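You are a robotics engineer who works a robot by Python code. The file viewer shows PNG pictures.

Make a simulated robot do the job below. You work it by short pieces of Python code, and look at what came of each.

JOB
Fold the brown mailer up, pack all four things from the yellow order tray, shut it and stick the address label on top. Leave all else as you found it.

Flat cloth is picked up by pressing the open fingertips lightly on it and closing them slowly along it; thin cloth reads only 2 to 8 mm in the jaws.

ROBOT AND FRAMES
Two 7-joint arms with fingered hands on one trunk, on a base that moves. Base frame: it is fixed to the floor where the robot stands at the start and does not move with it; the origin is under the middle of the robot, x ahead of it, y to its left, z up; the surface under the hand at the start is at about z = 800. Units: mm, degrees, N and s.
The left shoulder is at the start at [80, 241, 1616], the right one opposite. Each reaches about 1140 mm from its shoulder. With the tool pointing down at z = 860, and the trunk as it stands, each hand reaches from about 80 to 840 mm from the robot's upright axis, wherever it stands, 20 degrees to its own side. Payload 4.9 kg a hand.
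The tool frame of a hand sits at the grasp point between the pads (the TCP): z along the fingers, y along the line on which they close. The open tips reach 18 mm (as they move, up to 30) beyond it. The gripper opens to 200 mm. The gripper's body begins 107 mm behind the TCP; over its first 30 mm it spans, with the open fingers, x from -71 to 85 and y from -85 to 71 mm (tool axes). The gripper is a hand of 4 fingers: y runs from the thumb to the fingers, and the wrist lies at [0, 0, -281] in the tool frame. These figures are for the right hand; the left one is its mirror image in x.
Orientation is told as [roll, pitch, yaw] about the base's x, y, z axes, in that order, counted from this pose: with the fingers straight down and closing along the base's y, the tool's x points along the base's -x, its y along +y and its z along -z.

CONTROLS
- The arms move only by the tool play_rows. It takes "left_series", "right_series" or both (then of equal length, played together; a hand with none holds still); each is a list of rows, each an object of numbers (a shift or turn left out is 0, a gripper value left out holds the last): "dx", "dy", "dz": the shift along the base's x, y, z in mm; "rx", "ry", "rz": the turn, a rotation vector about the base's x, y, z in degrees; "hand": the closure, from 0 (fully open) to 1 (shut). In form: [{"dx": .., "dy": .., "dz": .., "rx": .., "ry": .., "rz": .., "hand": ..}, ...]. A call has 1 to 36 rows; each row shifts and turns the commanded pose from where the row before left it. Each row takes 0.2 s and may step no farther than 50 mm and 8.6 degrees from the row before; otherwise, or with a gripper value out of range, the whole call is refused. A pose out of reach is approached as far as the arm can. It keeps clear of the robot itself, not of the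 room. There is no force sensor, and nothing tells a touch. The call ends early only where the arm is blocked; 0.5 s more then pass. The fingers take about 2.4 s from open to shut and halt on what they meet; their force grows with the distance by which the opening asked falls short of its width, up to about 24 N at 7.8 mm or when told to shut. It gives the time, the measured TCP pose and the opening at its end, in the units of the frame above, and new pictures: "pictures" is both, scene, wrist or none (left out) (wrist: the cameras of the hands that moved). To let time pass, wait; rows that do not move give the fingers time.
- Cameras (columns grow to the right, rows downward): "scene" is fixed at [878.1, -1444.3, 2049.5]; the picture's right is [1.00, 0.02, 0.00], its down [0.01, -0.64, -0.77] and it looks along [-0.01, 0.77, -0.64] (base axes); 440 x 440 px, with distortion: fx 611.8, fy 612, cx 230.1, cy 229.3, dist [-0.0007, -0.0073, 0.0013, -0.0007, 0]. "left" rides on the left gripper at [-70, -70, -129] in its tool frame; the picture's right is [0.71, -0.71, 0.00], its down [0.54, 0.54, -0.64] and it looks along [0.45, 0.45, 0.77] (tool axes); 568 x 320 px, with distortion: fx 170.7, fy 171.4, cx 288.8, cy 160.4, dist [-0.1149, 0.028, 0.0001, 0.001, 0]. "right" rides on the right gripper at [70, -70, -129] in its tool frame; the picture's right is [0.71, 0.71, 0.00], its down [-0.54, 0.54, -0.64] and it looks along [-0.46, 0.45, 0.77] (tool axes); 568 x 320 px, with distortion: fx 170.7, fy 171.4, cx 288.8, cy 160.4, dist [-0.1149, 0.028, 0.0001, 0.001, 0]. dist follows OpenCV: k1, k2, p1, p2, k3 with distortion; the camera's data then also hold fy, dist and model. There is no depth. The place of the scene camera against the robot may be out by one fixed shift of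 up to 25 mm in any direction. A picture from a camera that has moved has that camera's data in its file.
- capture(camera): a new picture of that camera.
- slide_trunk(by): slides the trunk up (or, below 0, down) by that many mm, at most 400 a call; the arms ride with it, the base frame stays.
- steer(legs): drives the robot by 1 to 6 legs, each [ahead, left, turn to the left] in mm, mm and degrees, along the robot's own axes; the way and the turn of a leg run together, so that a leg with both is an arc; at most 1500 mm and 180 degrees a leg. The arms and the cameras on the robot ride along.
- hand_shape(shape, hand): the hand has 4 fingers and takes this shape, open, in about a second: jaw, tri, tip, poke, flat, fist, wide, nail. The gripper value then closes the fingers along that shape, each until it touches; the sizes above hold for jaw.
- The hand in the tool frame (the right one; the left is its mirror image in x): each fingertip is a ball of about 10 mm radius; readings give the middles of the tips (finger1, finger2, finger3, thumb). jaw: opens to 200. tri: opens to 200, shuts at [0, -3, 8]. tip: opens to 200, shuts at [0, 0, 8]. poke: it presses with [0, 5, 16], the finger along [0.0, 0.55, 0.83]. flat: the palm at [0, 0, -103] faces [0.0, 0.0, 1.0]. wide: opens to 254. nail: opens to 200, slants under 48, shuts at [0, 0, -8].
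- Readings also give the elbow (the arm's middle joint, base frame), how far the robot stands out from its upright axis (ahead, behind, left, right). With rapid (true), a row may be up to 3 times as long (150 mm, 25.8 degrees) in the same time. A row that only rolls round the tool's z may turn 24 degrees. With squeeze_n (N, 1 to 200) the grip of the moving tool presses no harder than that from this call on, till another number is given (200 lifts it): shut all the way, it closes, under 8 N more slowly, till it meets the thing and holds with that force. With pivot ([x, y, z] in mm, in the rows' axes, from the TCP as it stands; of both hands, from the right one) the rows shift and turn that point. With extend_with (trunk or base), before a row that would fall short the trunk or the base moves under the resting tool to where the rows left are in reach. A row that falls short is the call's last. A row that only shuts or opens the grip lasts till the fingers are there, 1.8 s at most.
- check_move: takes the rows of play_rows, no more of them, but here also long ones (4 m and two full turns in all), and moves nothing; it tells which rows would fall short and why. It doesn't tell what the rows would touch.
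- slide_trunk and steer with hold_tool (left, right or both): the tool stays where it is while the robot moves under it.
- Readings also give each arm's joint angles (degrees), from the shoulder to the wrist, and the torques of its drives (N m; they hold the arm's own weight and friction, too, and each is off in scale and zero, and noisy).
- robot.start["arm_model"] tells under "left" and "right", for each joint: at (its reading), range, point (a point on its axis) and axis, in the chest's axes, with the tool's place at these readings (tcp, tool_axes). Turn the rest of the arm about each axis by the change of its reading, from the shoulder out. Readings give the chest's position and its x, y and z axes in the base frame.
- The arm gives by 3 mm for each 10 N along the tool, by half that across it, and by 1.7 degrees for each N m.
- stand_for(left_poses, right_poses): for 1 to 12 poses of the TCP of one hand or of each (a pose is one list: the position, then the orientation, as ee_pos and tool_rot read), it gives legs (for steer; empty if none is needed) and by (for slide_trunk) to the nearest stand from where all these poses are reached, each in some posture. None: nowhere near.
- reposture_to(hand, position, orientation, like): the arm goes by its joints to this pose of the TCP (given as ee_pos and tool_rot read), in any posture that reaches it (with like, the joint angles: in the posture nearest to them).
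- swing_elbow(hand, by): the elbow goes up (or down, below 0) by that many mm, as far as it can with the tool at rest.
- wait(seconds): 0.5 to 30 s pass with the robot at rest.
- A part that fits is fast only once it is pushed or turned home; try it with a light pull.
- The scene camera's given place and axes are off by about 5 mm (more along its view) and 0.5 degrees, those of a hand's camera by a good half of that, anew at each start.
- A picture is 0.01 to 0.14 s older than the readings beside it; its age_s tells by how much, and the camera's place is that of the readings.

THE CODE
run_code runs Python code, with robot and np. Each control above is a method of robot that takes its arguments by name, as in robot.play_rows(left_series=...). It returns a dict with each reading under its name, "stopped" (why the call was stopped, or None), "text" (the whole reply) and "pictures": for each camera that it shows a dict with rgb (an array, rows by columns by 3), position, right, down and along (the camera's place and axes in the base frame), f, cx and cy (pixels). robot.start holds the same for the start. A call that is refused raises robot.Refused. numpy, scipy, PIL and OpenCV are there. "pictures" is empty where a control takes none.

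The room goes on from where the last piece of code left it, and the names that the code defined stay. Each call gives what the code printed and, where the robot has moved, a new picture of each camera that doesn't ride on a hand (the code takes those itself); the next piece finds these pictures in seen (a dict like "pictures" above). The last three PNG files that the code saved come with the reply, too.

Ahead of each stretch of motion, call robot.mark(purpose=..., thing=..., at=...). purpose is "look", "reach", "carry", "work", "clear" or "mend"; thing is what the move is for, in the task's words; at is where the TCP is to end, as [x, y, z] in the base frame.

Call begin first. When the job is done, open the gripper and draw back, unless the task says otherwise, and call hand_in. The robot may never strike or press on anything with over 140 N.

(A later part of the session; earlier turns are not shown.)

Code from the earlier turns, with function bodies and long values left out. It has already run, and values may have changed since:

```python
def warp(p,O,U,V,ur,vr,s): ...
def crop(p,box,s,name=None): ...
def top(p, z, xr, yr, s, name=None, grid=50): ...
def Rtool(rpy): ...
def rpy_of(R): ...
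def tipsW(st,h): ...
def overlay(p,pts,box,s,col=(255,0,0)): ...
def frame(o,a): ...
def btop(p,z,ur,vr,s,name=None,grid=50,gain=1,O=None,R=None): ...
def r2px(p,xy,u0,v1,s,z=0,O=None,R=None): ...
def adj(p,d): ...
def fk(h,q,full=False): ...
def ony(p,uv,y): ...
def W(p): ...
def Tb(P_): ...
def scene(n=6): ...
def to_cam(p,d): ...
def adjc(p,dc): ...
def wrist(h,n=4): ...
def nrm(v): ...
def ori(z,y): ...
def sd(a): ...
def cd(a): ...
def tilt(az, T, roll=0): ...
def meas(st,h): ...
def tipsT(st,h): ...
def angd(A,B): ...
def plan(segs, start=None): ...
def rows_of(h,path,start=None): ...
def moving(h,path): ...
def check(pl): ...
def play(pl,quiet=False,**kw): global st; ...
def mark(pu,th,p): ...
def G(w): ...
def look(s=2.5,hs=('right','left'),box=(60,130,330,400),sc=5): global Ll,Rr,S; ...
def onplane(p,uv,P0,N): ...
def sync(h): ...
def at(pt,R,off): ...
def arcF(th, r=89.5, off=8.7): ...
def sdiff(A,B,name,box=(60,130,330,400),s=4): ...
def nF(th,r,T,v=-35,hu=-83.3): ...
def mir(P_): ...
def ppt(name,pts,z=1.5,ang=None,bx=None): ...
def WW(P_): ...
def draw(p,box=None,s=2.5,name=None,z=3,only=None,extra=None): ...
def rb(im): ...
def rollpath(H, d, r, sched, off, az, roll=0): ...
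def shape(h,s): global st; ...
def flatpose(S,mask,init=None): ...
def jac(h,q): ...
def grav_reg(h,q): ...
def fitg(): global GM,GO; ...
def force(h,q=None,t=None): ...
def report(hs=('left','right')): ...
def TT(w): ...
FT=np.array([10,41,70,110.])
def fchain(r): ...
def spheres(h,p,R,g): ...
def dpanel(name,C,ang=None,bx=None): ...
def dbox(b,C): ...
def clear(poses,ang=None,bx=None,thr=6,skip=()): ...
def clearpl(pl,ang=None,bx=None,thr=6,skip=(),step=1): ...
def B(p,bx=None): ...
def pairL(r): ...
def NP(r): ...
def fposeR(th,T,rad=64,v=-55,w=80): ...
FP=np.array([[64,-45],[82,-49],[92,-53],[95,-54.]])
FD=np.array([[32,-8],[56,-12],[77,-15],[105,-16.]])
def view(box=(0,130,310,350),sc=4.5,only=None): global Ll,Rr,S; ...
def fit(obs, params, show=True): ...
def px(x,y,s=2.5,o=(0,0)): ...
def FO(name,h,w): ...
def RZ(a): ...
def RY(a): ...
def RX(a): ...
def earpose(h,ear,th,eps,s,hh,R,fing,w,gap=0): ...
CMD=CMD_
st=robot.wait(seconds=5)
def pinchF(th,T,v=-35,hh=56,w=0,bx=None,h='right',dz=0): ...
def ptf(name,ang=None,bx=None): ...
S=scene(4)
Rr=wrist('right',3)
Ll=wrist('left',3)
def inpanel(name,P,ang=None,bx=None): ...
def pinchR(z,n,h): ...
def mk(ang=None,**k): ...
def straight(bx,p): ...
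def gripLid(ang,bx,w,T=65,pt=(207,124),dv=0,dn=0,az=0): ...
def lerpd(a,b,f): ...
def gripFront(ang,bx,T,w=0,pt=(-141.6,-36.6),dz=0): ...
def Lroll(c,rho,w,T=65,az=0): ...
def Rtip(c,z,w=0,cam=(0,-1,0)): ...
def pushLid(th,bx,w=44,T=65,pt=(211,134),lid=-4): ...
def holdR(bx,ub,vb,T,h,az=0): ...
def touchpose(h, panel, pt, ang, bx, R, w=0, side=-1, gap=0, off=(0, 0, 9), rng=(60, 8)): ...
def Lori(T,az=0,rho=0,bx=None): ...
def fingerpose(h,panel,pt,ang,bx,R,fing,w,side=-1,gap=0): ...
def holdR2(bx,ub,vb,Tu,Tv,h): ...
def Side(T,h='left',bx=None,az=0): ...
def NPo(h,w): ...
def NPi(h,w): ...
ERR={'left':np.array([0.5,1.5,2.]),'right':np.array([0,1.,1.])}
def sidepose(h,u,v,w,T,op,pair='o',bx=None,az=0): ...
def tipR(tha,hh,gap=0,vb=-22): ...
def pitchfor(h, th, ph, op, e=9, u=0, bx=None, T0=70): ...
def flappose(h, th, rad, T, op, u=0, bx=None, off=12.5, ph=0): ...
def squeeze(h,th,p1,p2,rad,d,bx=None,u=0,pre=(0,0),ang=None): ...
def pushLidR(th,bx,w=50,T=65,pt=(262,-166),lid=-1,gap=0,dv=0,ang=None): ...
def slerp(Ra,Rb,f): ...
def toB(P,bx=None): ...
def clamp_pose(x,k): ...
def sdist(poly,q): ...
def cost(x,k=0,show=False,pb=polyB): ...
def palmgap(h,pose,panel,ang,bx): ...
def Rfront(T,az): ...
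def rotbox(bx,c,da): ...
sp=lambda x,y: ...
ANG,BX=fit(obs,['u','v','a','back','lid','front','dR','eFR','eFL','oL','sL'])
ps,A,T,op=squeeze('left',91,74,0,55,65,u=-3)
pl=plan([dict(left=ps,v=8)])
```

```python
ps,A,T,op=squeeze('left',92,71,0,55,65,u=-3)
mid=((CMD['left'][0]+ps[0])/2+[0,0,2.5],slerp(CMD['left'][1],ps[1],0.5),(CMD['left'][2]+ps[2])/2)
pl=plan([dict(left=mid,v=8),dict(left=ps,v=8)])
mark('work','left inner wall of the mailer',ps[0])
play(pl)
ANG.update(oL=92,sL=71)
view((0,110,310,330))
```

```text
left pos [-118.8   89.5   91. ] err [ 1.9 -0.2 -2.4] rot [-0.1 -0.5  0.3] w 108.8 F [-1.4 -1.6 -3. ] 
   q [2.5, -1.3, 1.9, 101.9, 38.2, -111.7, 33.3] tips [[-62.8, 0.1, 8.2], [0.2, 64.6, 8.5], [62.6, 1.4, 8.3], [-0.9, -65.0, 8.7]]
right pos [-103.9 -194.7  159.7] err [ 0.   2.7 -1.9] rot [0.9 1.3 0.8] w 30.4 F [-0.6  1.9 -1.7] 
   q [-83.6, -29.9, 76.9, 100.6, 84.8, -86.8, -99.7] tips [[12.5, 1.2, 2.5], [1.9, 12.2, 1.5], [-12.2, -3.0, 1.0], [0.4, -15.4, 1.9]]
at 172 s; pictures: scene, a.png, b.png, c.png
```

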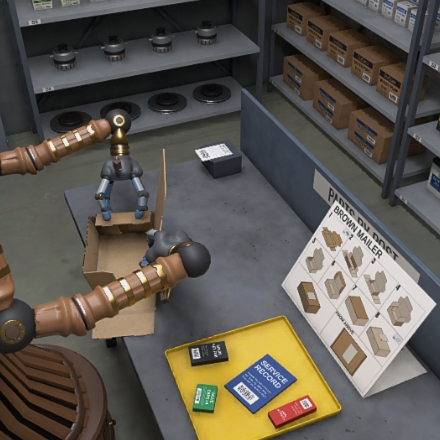

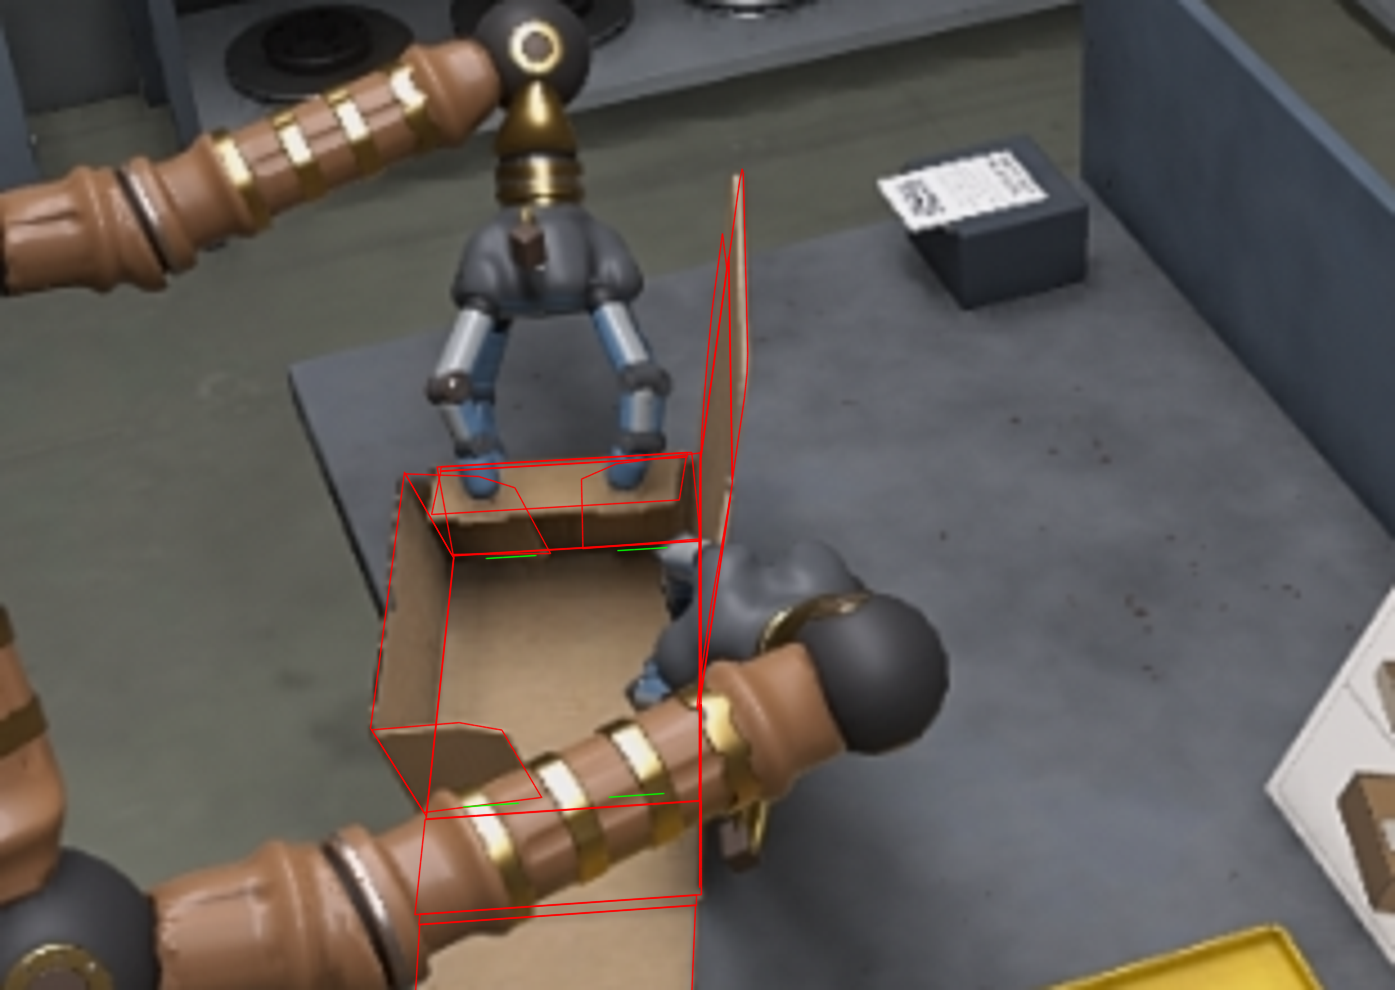

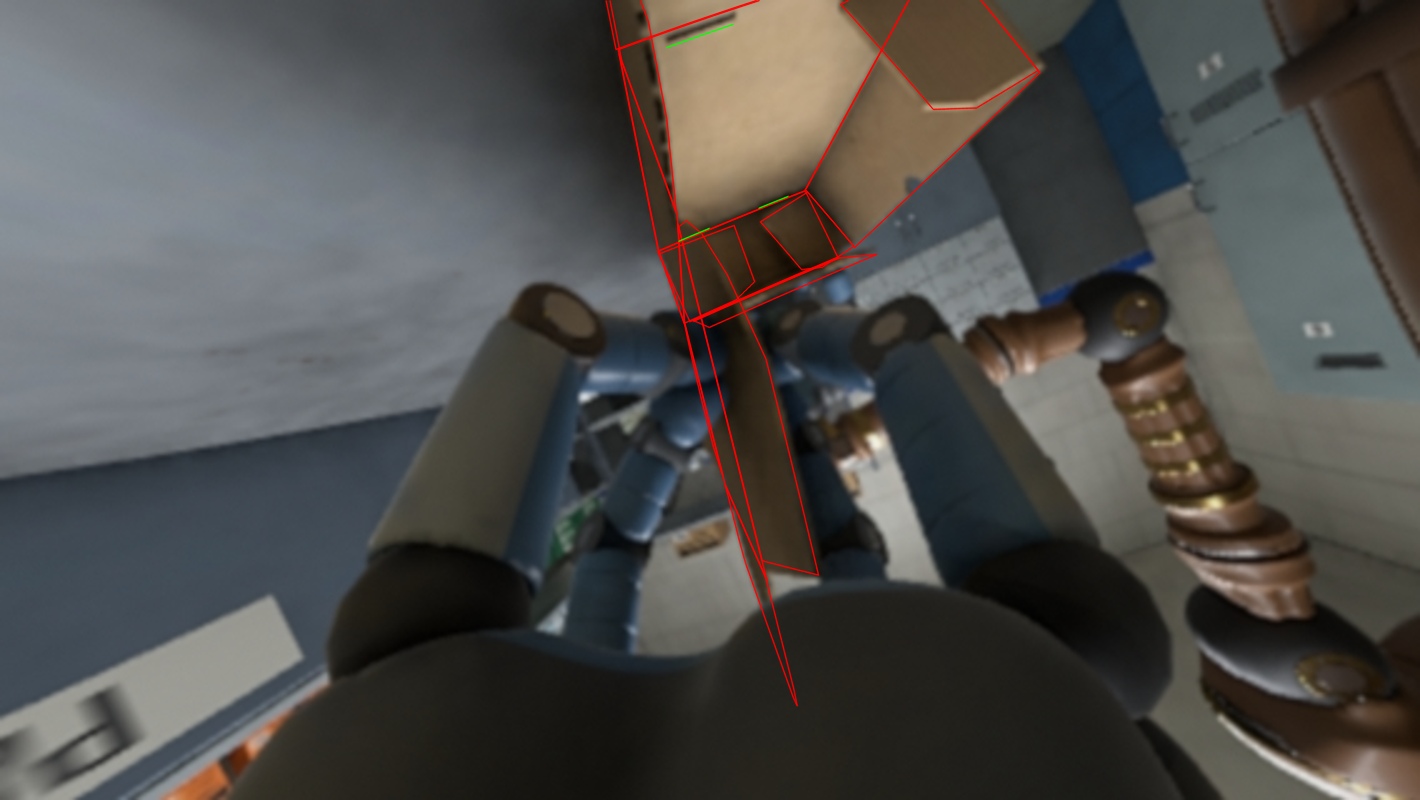

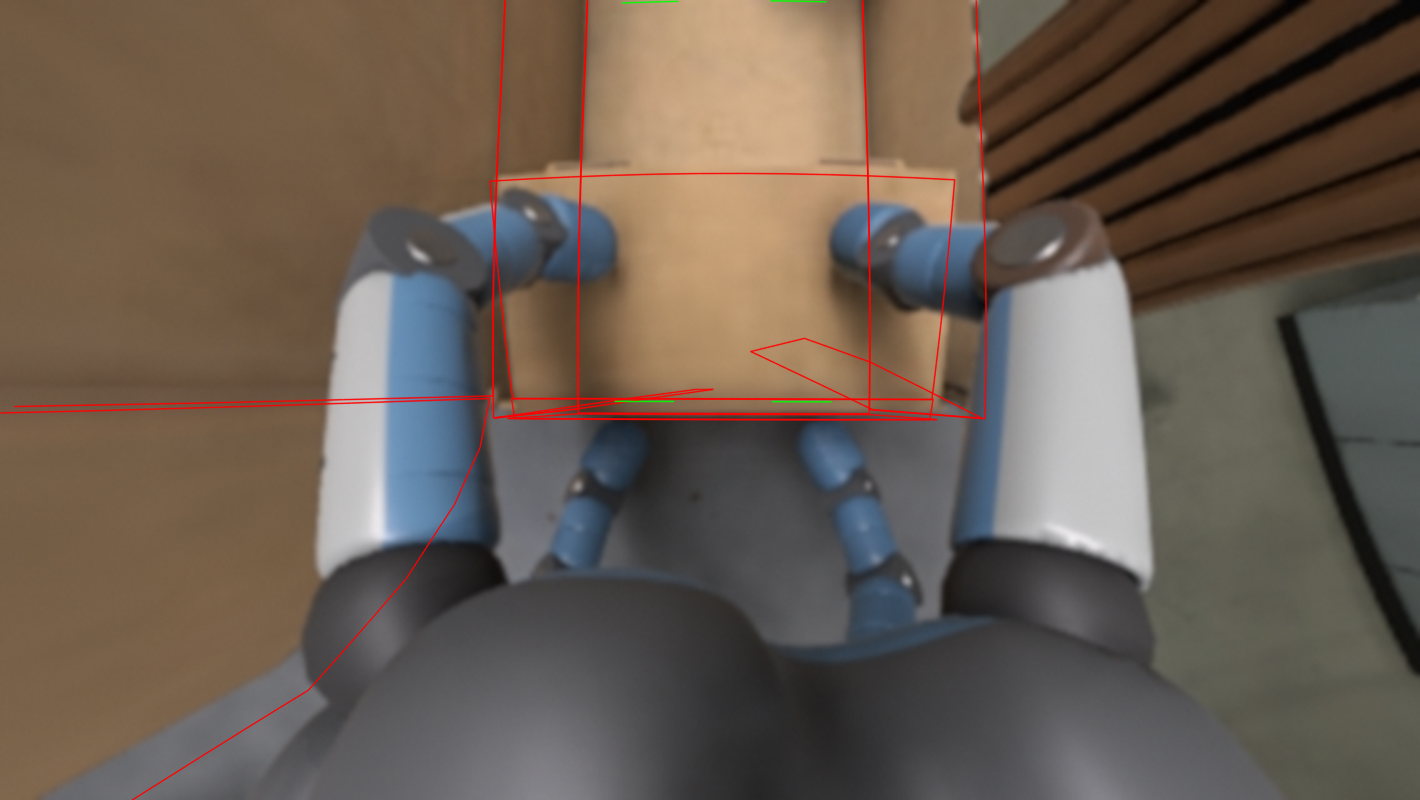

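```python
ANG.update(oL=94,sL=69)
pR,RR,_=CMD['right']
A90=mk(front=91,eFL=92)
for T_,az in [(48,42),(55,35),(60,30),(60,40),(65,45)]:
    c=sorted(Rfront(T_,az),key=lambda R:angd(R,RR))
    for R in c[:2]:
        for vb in (40,70):
            p0,d0,n0=touchpose('right','front',(-150,vb),ANG,BX,R)
            p1,d1,n1=touchpose('right','front',(-150,vb),A90,BX,R)
            print(T_,az,round(angd(R,RR)),vb,d0,n0,d1,n1,p0[0],p1[0],clear({'right':p0,'left':CMD['left']},thr=10,skip=('front','iL','oL')),clear({'right':p1,'left':CMD['left']},A90,thr=10,skip=('front','iL','oL')))
```

```text
48 42 56 40 37.0 f31 26.5 f32 [-279.5   63.1   58.1] [-253.    54.1   71.5] ['l:f2tip-eBL 9'] ['l:f3tip-eFL 4', 'l:f2tip-eBL 9']
48 42 56 70 37.0 f31 26.5 f32 [-269.8   91.5   58.1] [-243.4   82.5   71.5] ['l:f2tip-eBL 9'] ['l:f3tip-eFL 4', 'l:f2tip-eBL 9', 'LR thtip-f31 29']
48 42 87 40 37.0 th1 26.5 th2 [-279.5   63.1   58.1] [-253.    54.1   71.5] ['l:f2tip-eBL 9'] ['l:f3tip-eFL 4', 'l:f2tip-eBL 9']
48 42 87 70 37.0 th1 26.5 th2 [-269.8   91.5   58.1] [-243.4   82.5   71.5] ['l:f2tip-eBL 9'] ['l:f3tip-eFL 4', 'l:f2tip-eBL 9', 'LR thtip-th1 29']
55 35 64 40 31.0 f31 22.5 f32 [-275.    61.8   58.9] [-250.2   53.4   70.5] ['l:f2tip-eBL 9'] ['l:f3tip-eFL 4', 'l:f2tip-eBL 9']
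55 35 64 70 31.0 f31 22.5 f32 [-265.3   90.2   58.9] [-240.5   81.8   70.5] ['l:f2tip-eBL 9'] ['l:f3tip-eFL 4', 'l:f2tip-eBL 9']
55 35 90 40 31.0 th1 22.5 th2 [-275.    61.8   58.9] [-250.2   53.4   70.5] ['l:f2tip-eBL 9'] ['l:f3tip-eFL 4', 'l:f2tip-eBL 9']
55 35 90 70 31.0 th1 22.5 th2 [-265.3   90.2   58.9] [-240.5   81.8   70.5] ['l:f2tip-eBL 9'] ['l:f3tip-eFL 4', 'l:f2tip-eBL 9']
60 30 70 40 26.5 f32 20.0 f32 [-271.5   60.9   59.5] [-248.4   53.1   69.8] ['l:f2tip-eBL 9'] ['l:f3tip-eFL 4', 'l:f2tip-eBL 9']
60 30 70 70 26.5 f32 20.0 f32 [-261.8   89.3   59.5] [-238.7   81.5   69.8] ['l:f2tip-eBL 9'] ['l:f3tip-eFL 4', 'l:f2tip-eBL 9']
60 30 93 40 26.5 th2 20.0 th2 [-271.5   60.9   59.5] [-248.4   53.1   69.8] ['l:f2tip-eBL 9'] ['l:f3tip-eFL 4', 'l:f2tip-eBL 9']
60 30 93 70 26.5 th2 20.0 th2 [-261.8   89.3   59.5] [-238.7   81.5   69.8] ['l:f2tip-eBL 9'] ['l:f3tip-eFL 4', 'l:f2tip-eBL 9']
60 40 60 40 30.5 f31 22.0 f32 [-274.7   60.9   58.4] [-249.9   52.4   69.9] ['l:f2tip-eBL 9'] ['l:f3tip-eFL 4', 'l:f2tip-eBL 9']
60 40 60 70 30.5 f31 22.0 f32 [-265.1   89.3   58.4] [-240.2   80.8   69.9] ['l:f2tip-eBL 9'] ['l:f3tip-eFL 4', 'l:f2tip-eBL 9']
60 40 94 40 30.5 th1 22.0 th2 [-274.7   60.9   58.4] [-249.9   52.4   69.9] ['l:f2tip-eBL 9'] ['l:f3tip-eFL 4', 'l:f2tip-eBL 9']
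60 40 94 70 30.5 th1 22.0 th2 [-265.1   89.3   58.4] [-240.2   80.8   69.9] ['l:f2tip-eBL 9'] ['l:f3tip-eFL 4', 'l:f2tip-eBL 9']
65 45 58 40 31.0 f31 22.0 f32 [-275.2   60.2   57.5] [-249.9   51.7   69.2] ['l:f2tip-eBL 9'] ['l:f3tip-eFL 4', 'l:f2tip-eBL 9']
65 45 58 70 31.0 f31 22.0 f32 [-265.6   88.6   57.5] [-240.3   80.1   69.2] ['l:f2tip-eBL 9'] ['l:f3tip-eFL 4', 'l:f2tip-eBL 9']
65 45 97 40 31.0 th1 22.0 th2 [-275.2   60.2   57.5] [-249.9   51.7   69.2] ['l:f2tip-eBL 9'] ['l:f3tip-eFL 4', 'l:f2tip-eBL 9']
65 45 97 70 31.0 th1 22.0 th2 [-265.6   88.6   57.5] [-240.3   80.1   69.2] ['l:f2tip-eBL 9'] ['l:f3tip-eFL 4', 'l:f2tip-eBL 9']
at 172 s; pictures: none, as the robot has not moved
```

```python
Rf=sorted(Rfront(55,35),key=lambda R:angd(R,RR))[0]
p0,d0,n0=touchpose('right','front',(-152,65),ANG,BX,Rf,gap=12)
p1,d1,n1=touchpose('right','front',(-148,65),A90,BX,Rf)
zR=RR[:,2]
w1=(pR-zR*5,RR,G(62))
w2=(pR-zR*105,RR,G(62))
w3=(np.array([-230,-215,190.]),slerp(RR,Rf,0.45),G(35))
w4=(np.array([-315,-20,100.]),Rf,1.0)
psL,A,T,op=squeeze('left',92,73.5,0,55,65,u=-3)
pl=plan([dict(right=w1,left=psL),dict(right=w2,v=35),dict(right=w3),dict(right=w4),dict(right=p0,v=30)])
check(pl); clearpl(pl,thr=12,skip=('iL','oL','eBL','sL'))
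```

```text
left 22 rows: every row is in reach
left fingertips at the last pose, as now bent (base frame): [[602.0, -9.0, 910.0], [596.0, 63.0, 856.0], [507.0, 54.0, 856.0], [512.0, -19.0, 910.0]]
right 22 rows: every row is in reach
right fingertips at the last pose, as now bent (base frame): [[403.0, -28.0, 847.0], [409.0, -21.0, 860.0], [422.0, -38.0, 858.0], [415.0, -44.0, 844.0]]
0 ['r:thtip-dR -1']
1 ['r:f2tip-dR 4']
2 ['r:f2tip-dR 9']
4 ['r:f2tip-dR 4']
5 ['r:f2tip-dR -1']
8 ['r:f3tip-dR 7']
20 ['r:f32-front 12']
21 ['r:f31-front 10']
at 172 s; pictures: scene
```

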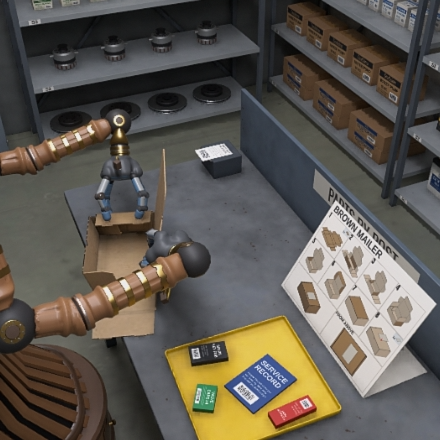

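```python
nD=ptf('dR')[0][:,2]; dirn=nrm(-zR-nD*(-zR@nD)); print(dirn,nD,zR@nD)
pm=meas(st,'right')[0]
print([inpanel('dR',pm+RR@FO(f,'right',70)) for f in ('f1','f2','f3','th')])
w1=(pR+dirn*4,RR,G(70))
w2=(pR+dirn*125,RR,G(70))
w3=(np.array([-240,-235,190.]),slerp(RR,Rf,0.45),G(40))
pl=plan([dict(right=w1,left=psL),dict(right=w2,v=35),dict(right=w3),dict(right=w4),dict(right=p0,v=30)])
check(pl); clearpl(pl,thr=14,skip=('iL','oL','eBL','sL'))
```

```text
[-0.2 -0.7  0.7] [-0.9  0.4  0.2] 0.28000706988245583
[array([ 223.1, -173. ,   34.7]), array([ 271.2, -131.4,   31.9]), array([ 257.5, -119.6,  -29.1]), array([ 209.4, -161.2,  -26.4])]
left 25 rows: every row is in reach
left fingertips at the last pose, as now bent (base frame): [[602.0, -9.0, 910.0], [596.0, 63.0, 857.0], [507.0, 54.0, 856.0], [512.0, -19.0, 910.0]]
right 25 rows: every row is in reach
right fingertips at the last pose, as now bent (base frame): [[403.0, -28.0, 847.0], [409.0, -22.0, 860.0], [422.0, -38.0, 859.0], [415.0, -44.0, 844.0]]
0 ['r:f3tip-lid 12', 'r:thtip-dR -1']
1 ['r:f3tip-lid 12', 'r:thtip-dR 3']
2 ['r:f3tip-lid 14', 'r:thtip-dR 8']
3 ['r:thtip-dR 12']
22 ['r:f32-front 14']
23 ['r:f32-front 12']
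24 ['r:f31-front 10']
at 172 s; pictures: scene
```

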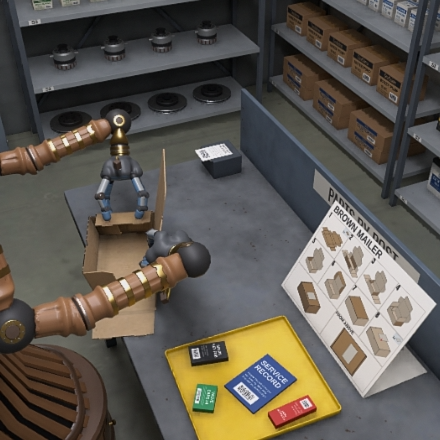

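```python
mark('clear','right dust flap of the mailer',w2[0])
ok=play(plan([dict(right=w1,left=psL)]))
if ok and st['right_gripper_width']>60:
    mark('reach','front wall of the mailer',p0[0])
    play(plan([dict(right=w2,v=35),dict(right=w3),dict(right=w4),dict(right=p0,v=30)]))
ANG.update(oL=93,sL=72)
view((0,110,310,330))
```

```text
left pos [-120.4   86.9   89.7] err [ 0.5 -2.  -2.6] rot [-0.6 -0.5 -0. ] w 110.1 F [-0.5  0.5 -2.4] 
   q [2.0, -1.7, 1.5, 102.6, 37.0, -111.3, 33.4] tips [[-65.7, 0.3, 7.6], [0.2, 64.6, 8.5], [62.6, 1.4, 8.3], [-0.9, -65.0, 8.7]]
right pos [-103.3 -198.1  161.3] err [ 1.6  2.2 -2.9] rot [1.  1.6 1. ] w 57.6 F [-0.4  0.4  0.3] 
   q [-83.4, -30.1, 77.0, 100.6, 85.1, -87.1, -99.8] tips [[32.7, 1.1, 5.8], [0.2, 35.0, 5.6], [-30.3, -1.7, 4.5], [0.1, -36.1, 5.0]]
at 174 s; pictures: scene, a.png, b.png, c.png
```

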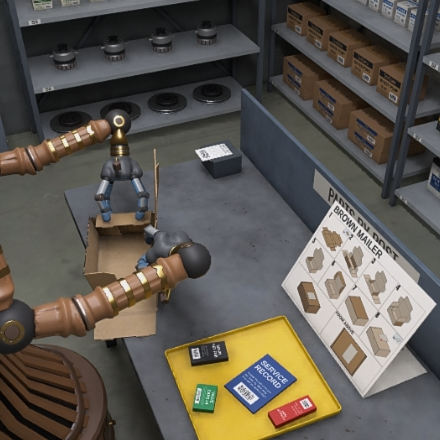

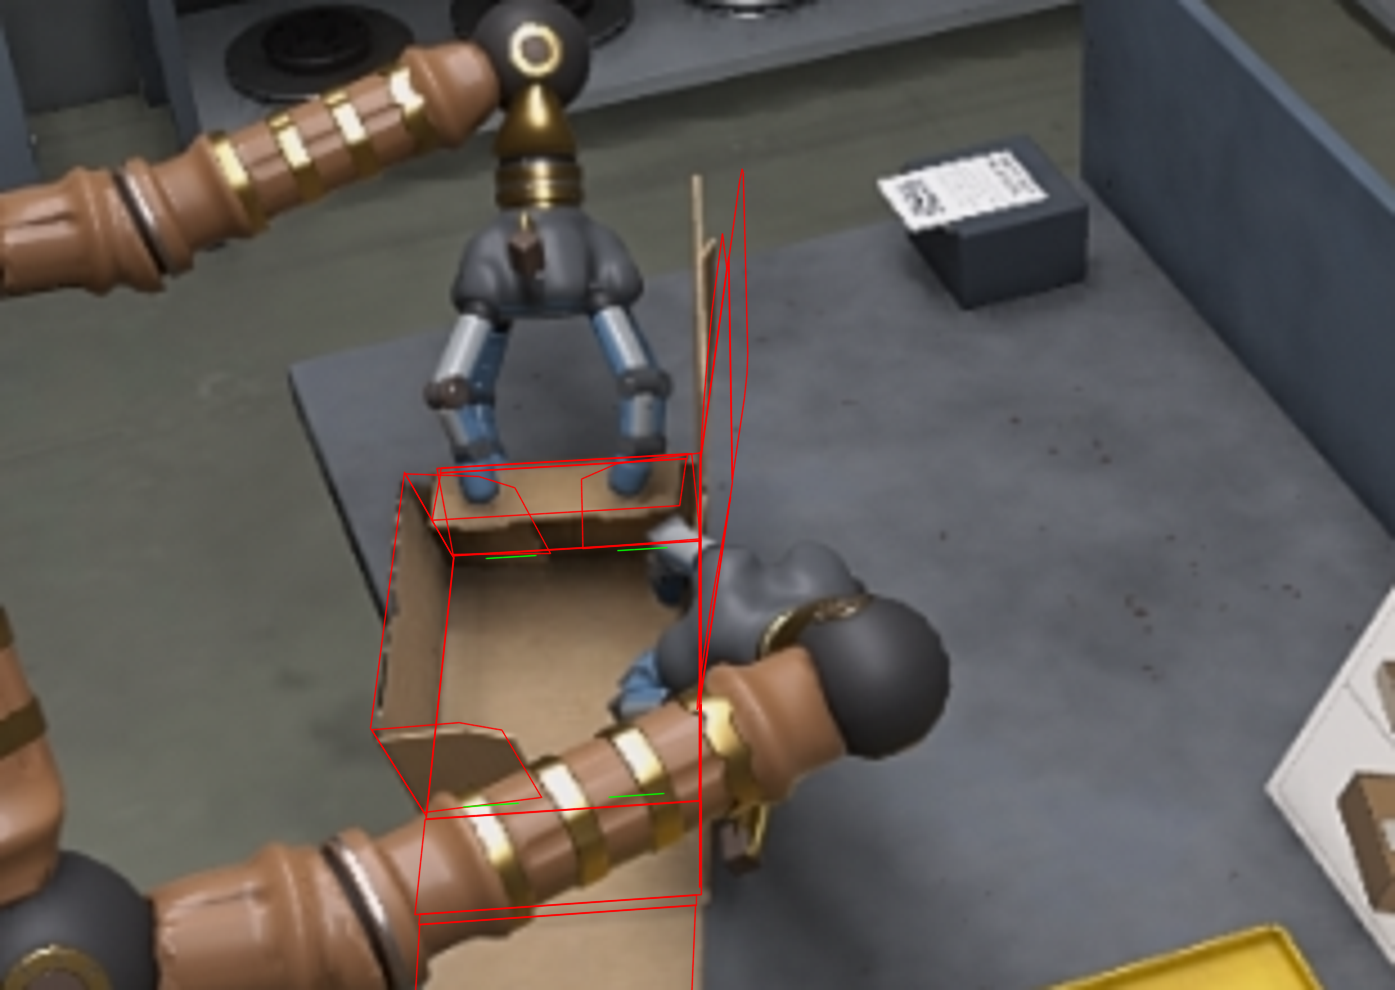

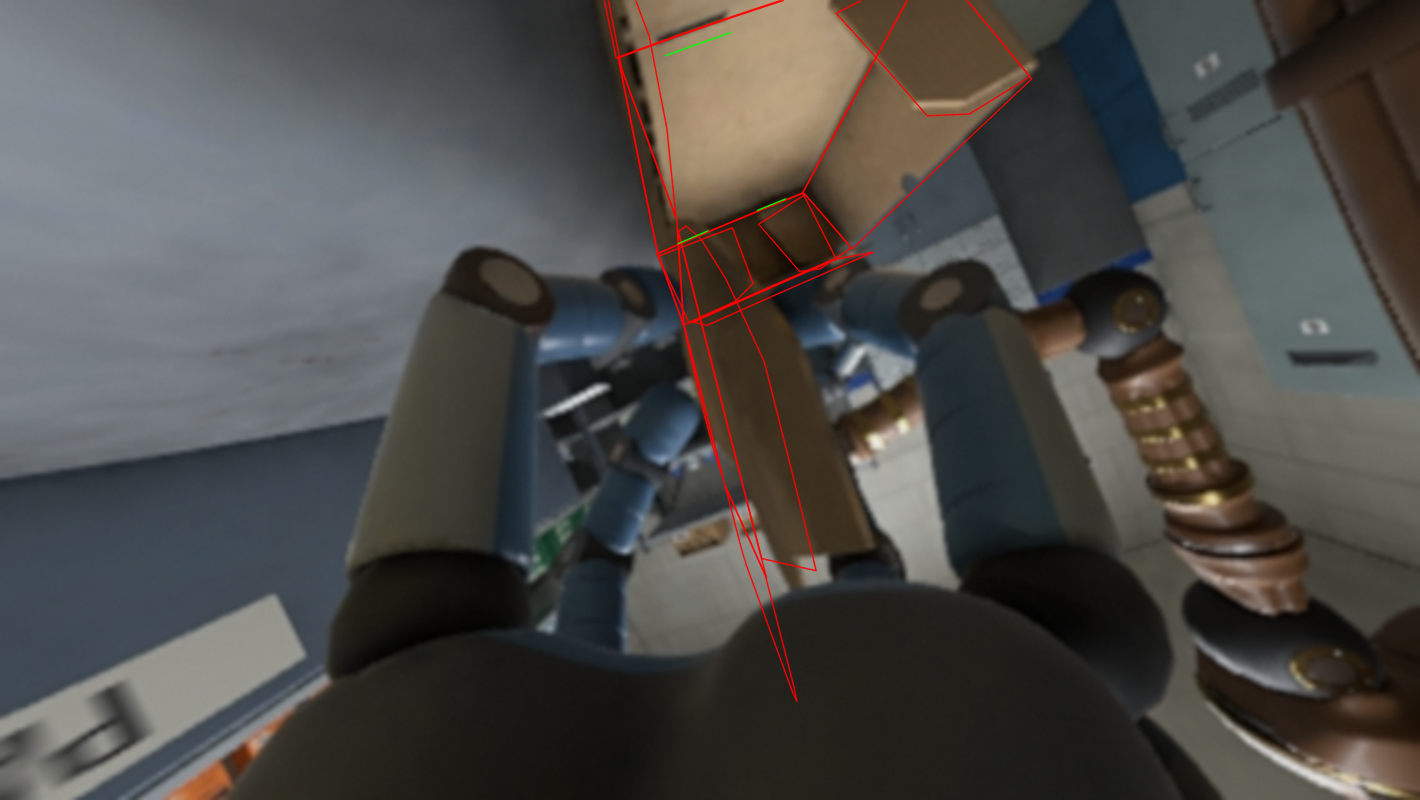

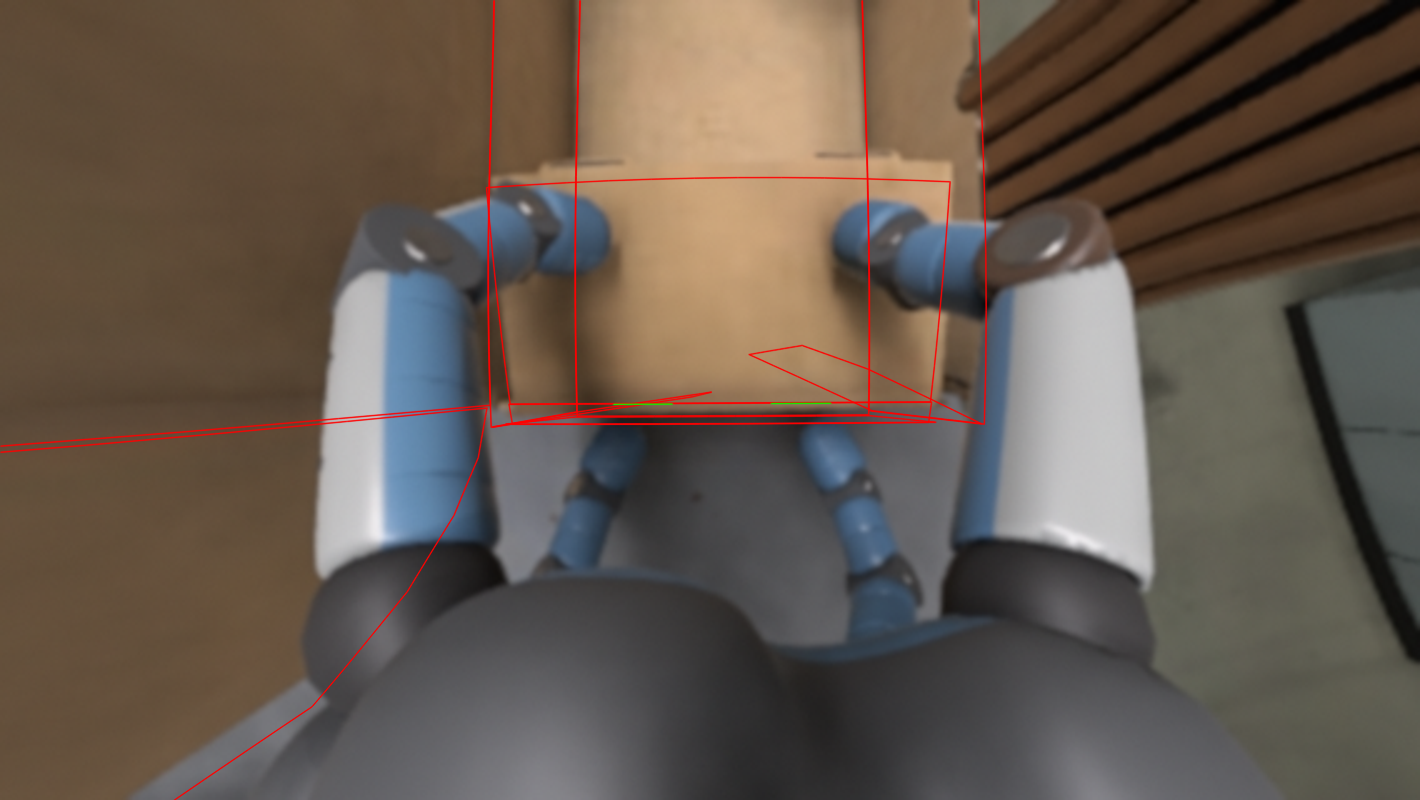

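```python
obs=[(S,'tuck',((414,97),(414,-97)),sp(697,180)),
(Rr,'dR',(326,-120),px(795,556)),(Rr,'dR',(305,-194),px(874,549)),
(Rr,'base',((28.5,-124.5),(63.5,-124.5)),px(692,27)),
(Rr,'front',(-168.5,-128),px(1037,64)),(Rr,'eFR',(-152,-210),px(922,103)),
(S,'front',(-168.5,-128),sp(378,736)),(S,'front',(-168.5,128),sp(402,476)),
(Ll,'iL',(-81,301),px(951,162)),(Ll,'iL',(81,301),px(492,178)),(Ll,'sL',((-80,212.5),(80,212.5)),px(720,408))]
a,b=fit(obs,['u','v','a','front','lid','dR','eFR','oL','sL'])
```

```text
{'u': np.float64(-156.7), 'v': np.float64(-24.4), 'a': np.float64(-17.4), 'front': np.float64(75.9), 'lid': np.float64(0.6), 'dR': np.float64(12.7), 'eFR': np.float64(78.6), 'oL': np.float64(91.4), 'sL': np.float64(74.6)} res [-0.2 -1.7  0.4 -0.   1.1 -0.1  0.1  0.4  0.9  0.6 -0.  -0.1 -0.1 -0.  -0.2  0.2  0.1 -0.7  0.2  0.2 -0.2 -0.1  0.2 -0.2 -0.  -0.1  0.4]
at 174 s; pictures: none, as the robot has not moved
```

```python
ANG.update(a); BX.update(b)
nD=ptf('dR')[0][:,2]; dirn=nrm(-zR-nD*(-zR@nD)); print(dirn)
A90=mk(front=91,eFL=92)
p0,d0,n0=touchpose('right','front',(-152,65),ANG,BX,Rf,gap=12)
w2=(CMD['right'][0]+dirn*120+nD*4,RR,G(75))
w3=(np.array([-250,-235,190.]),slerp(RR,Rf,0.45),G(40))
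pl=plan([dict(right=w2,v=35),dict(right=w3),dict(right=w4),dict(right=p0,v=30)])
clearpl(pl,thr=12,skip=('iL','oL','eBL','sL'))
mark('reach','front wall of the mailer',p0[0])
play(pl)
view((0,110,310,330))
```

```text
[-0.3 -0.7  0.7]
0 ['r:f2tip-dR 10']
18 ['r:f31-front 10']
left pos [-120.5   89.5   89.8] err [ 0.4  0.6 -2.5] rot [-0.7 -0.4 -0.2] w 108.9 F [ 0.1  0.3 -2.9] 
   q [2.0, -1.5, 1.5, 102.3, 37.0, -111.2, 33.3] tips [[-62.8, 0.7, 8.1], [0.2, 64.6, 8.5], [62.6, 1.4, 8.3], [-0.9, -65.0, 8.7]]
right pos [-276.7   79.9   56.2] err [ 2.3  2.  -4.2] rot [1.2 0.1 1.2] w 0.0 F [-0.3 -0.3  1. ] 
   q [-30.3, -30.8, -29.7, 107.7, -64.0, -44.5, 21.7] tips [[10.7, 1.2, 8.1], [0.0, 10.2, 8.8], [-9.2, 1.1, 8.0], [-0.1, -9.0, 9.1]]
at 181 s; pictures: scene, a.png, b.png, c.png
```

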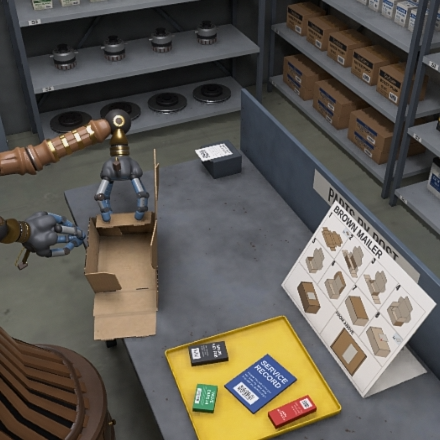

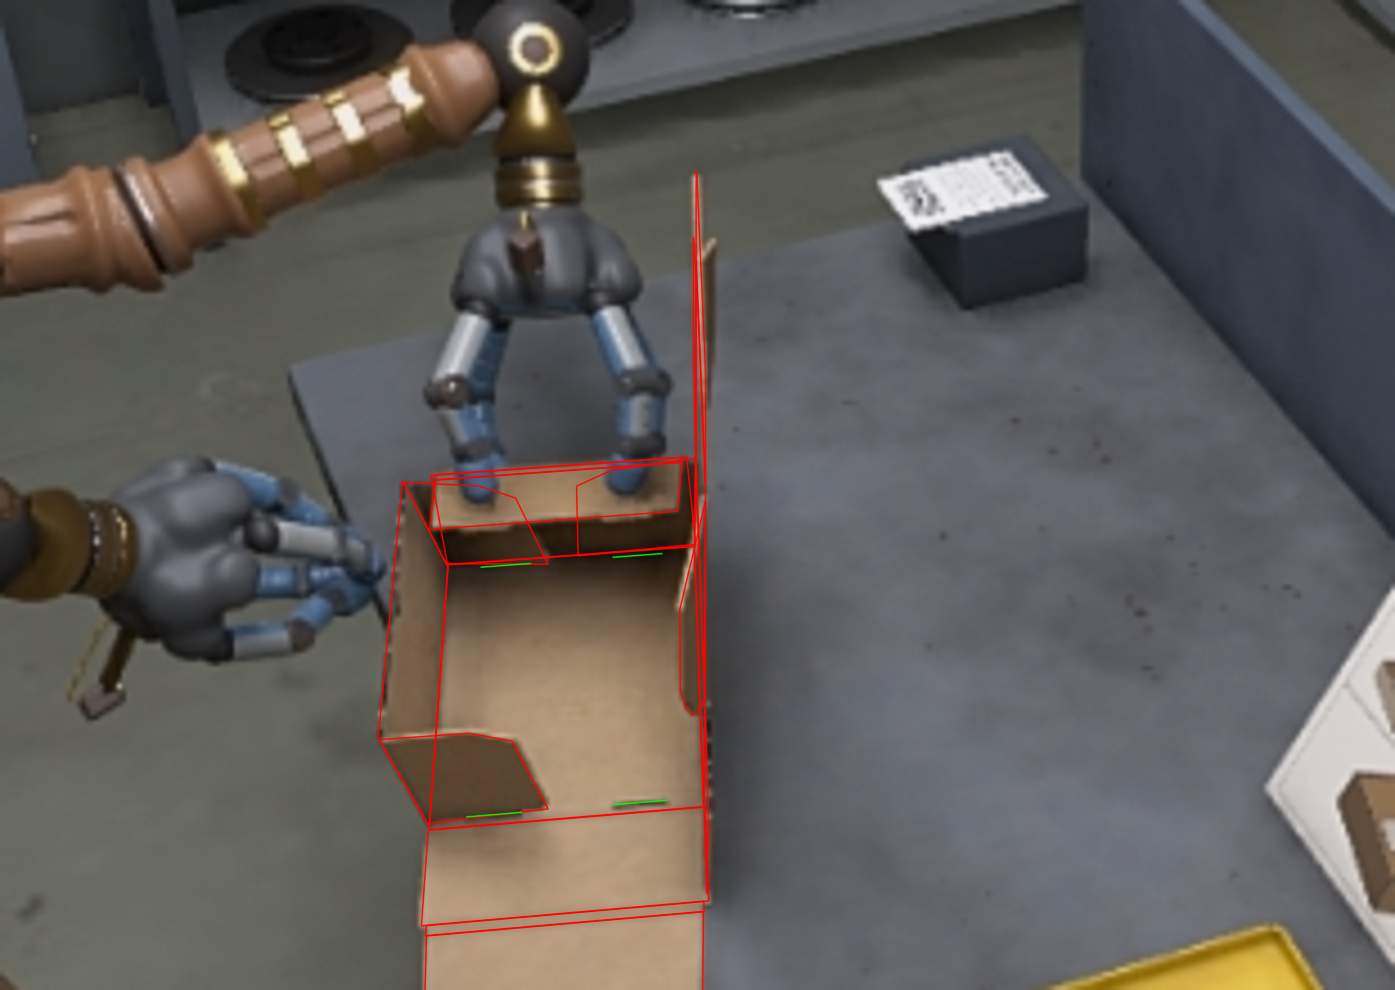

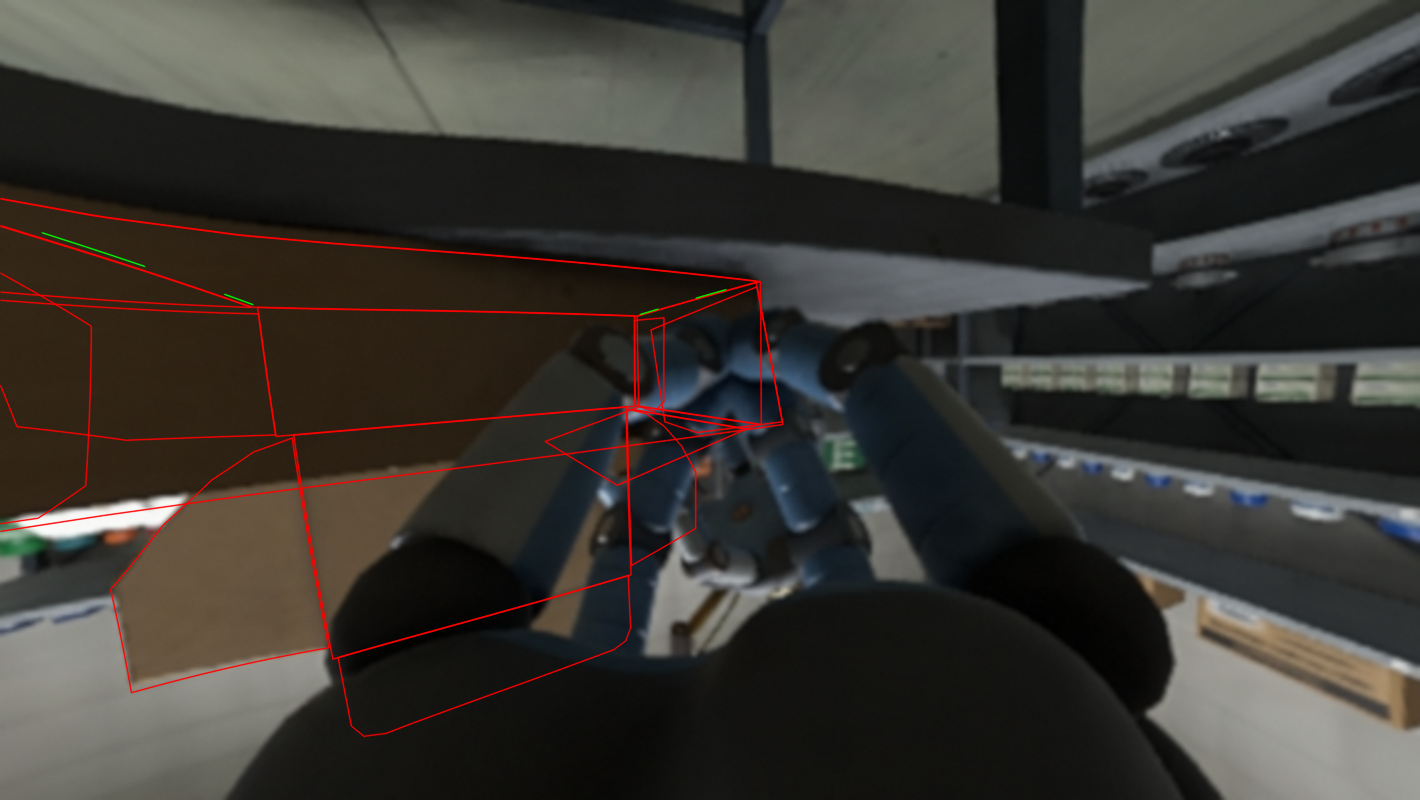

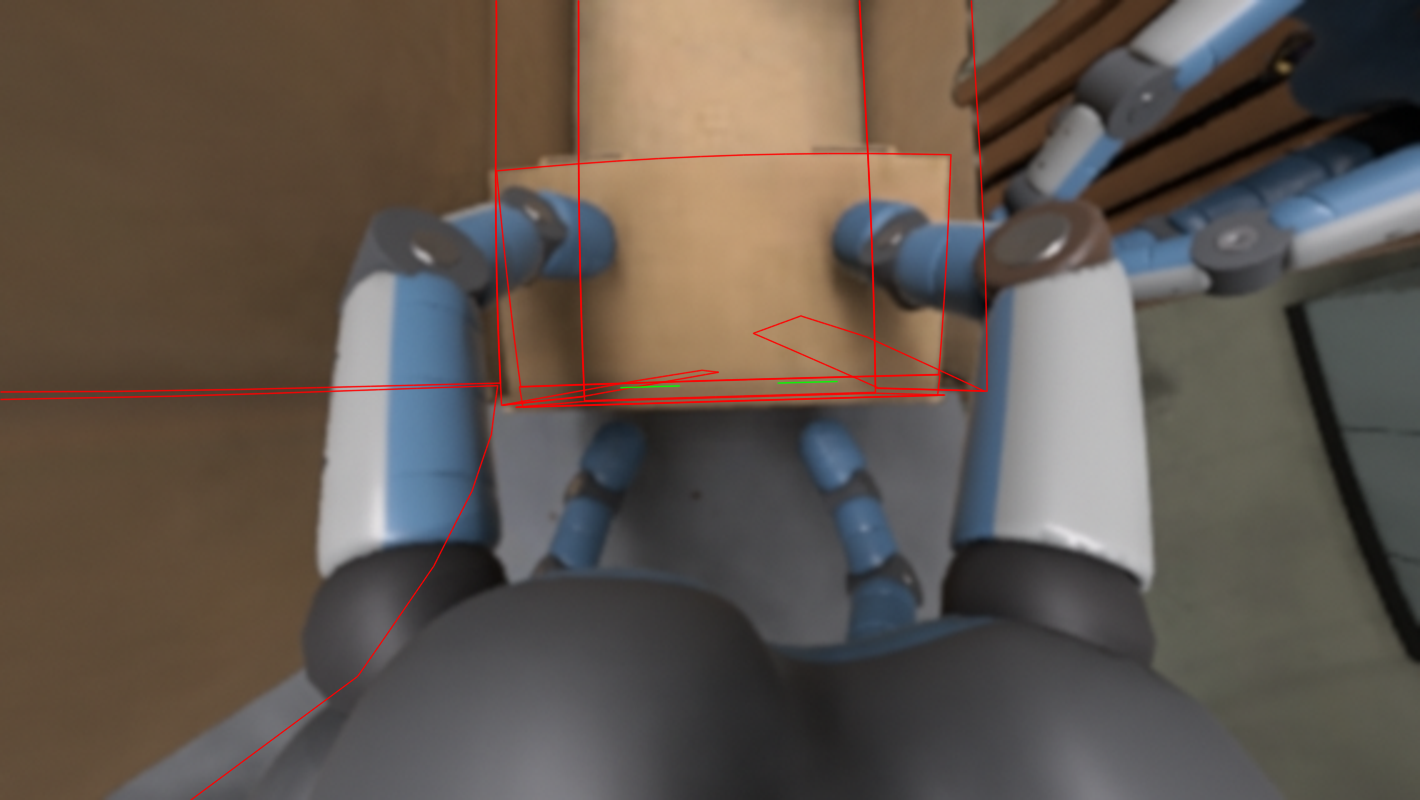

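```python
A90=mk(front=90,eFL=92)
p1,d1,n1=touchpose('right','front',(-150,65),A90,BX,Rf)
p1=(p1[0]-[1.5,1.5,-2],p1[1],1.0)
psL,A,T,op=squeeze('left',91,76.5,0,55,65,u=-2)
print(psL[0],CMD['left'][0],T,op)
pl=plan([dict(right=p1,left=psL,v=8)])
mark('work','front wall of the mailer',p1[0])
play(pl)
ANG.update(front=90,eFL=95,oL=91,sL=76.5)
view((0,110,310,330))
```

```text
[-125.1   82.7   91.3] [-120.9   88.9   92.3] 35.380776568112054 107.1814558722017
left pos [-123.3   81.5   88.4] err [ 1.8 -1.2 -2.9] rot [-0.3 -0.2  0.1] w 107.7 F [-1.1  0.2 -0.9] 
   q [1.4, -2.6, 0.7, 103.8, 35.9, -109.9, 35.6] tips [[-64.1, 1.2, 8.8], [0.2, 64.6, 8.5], [63.6, 0.3, 7.7], [0.0, -64.0, 8.0]]
right pos [-248.6   69.4   68.6] err [ 1.1  2.6 -3.6] rot [1.3 0.3 1.3] w 0.0 F [ 0.9 -0.9  1.2] 
   q [-31.0, -30.3, -26.1, 110.1, -58.6, -43.5, 16.3] tips [[10.7, 1.2, 8.1], [0.0, 10.2, 8.8], [-9.2, 1.1, 8.0], [-0.1, -9.0, 9.1]]
at 183 s; pictures: scene, a.png, b.png, c.png
```

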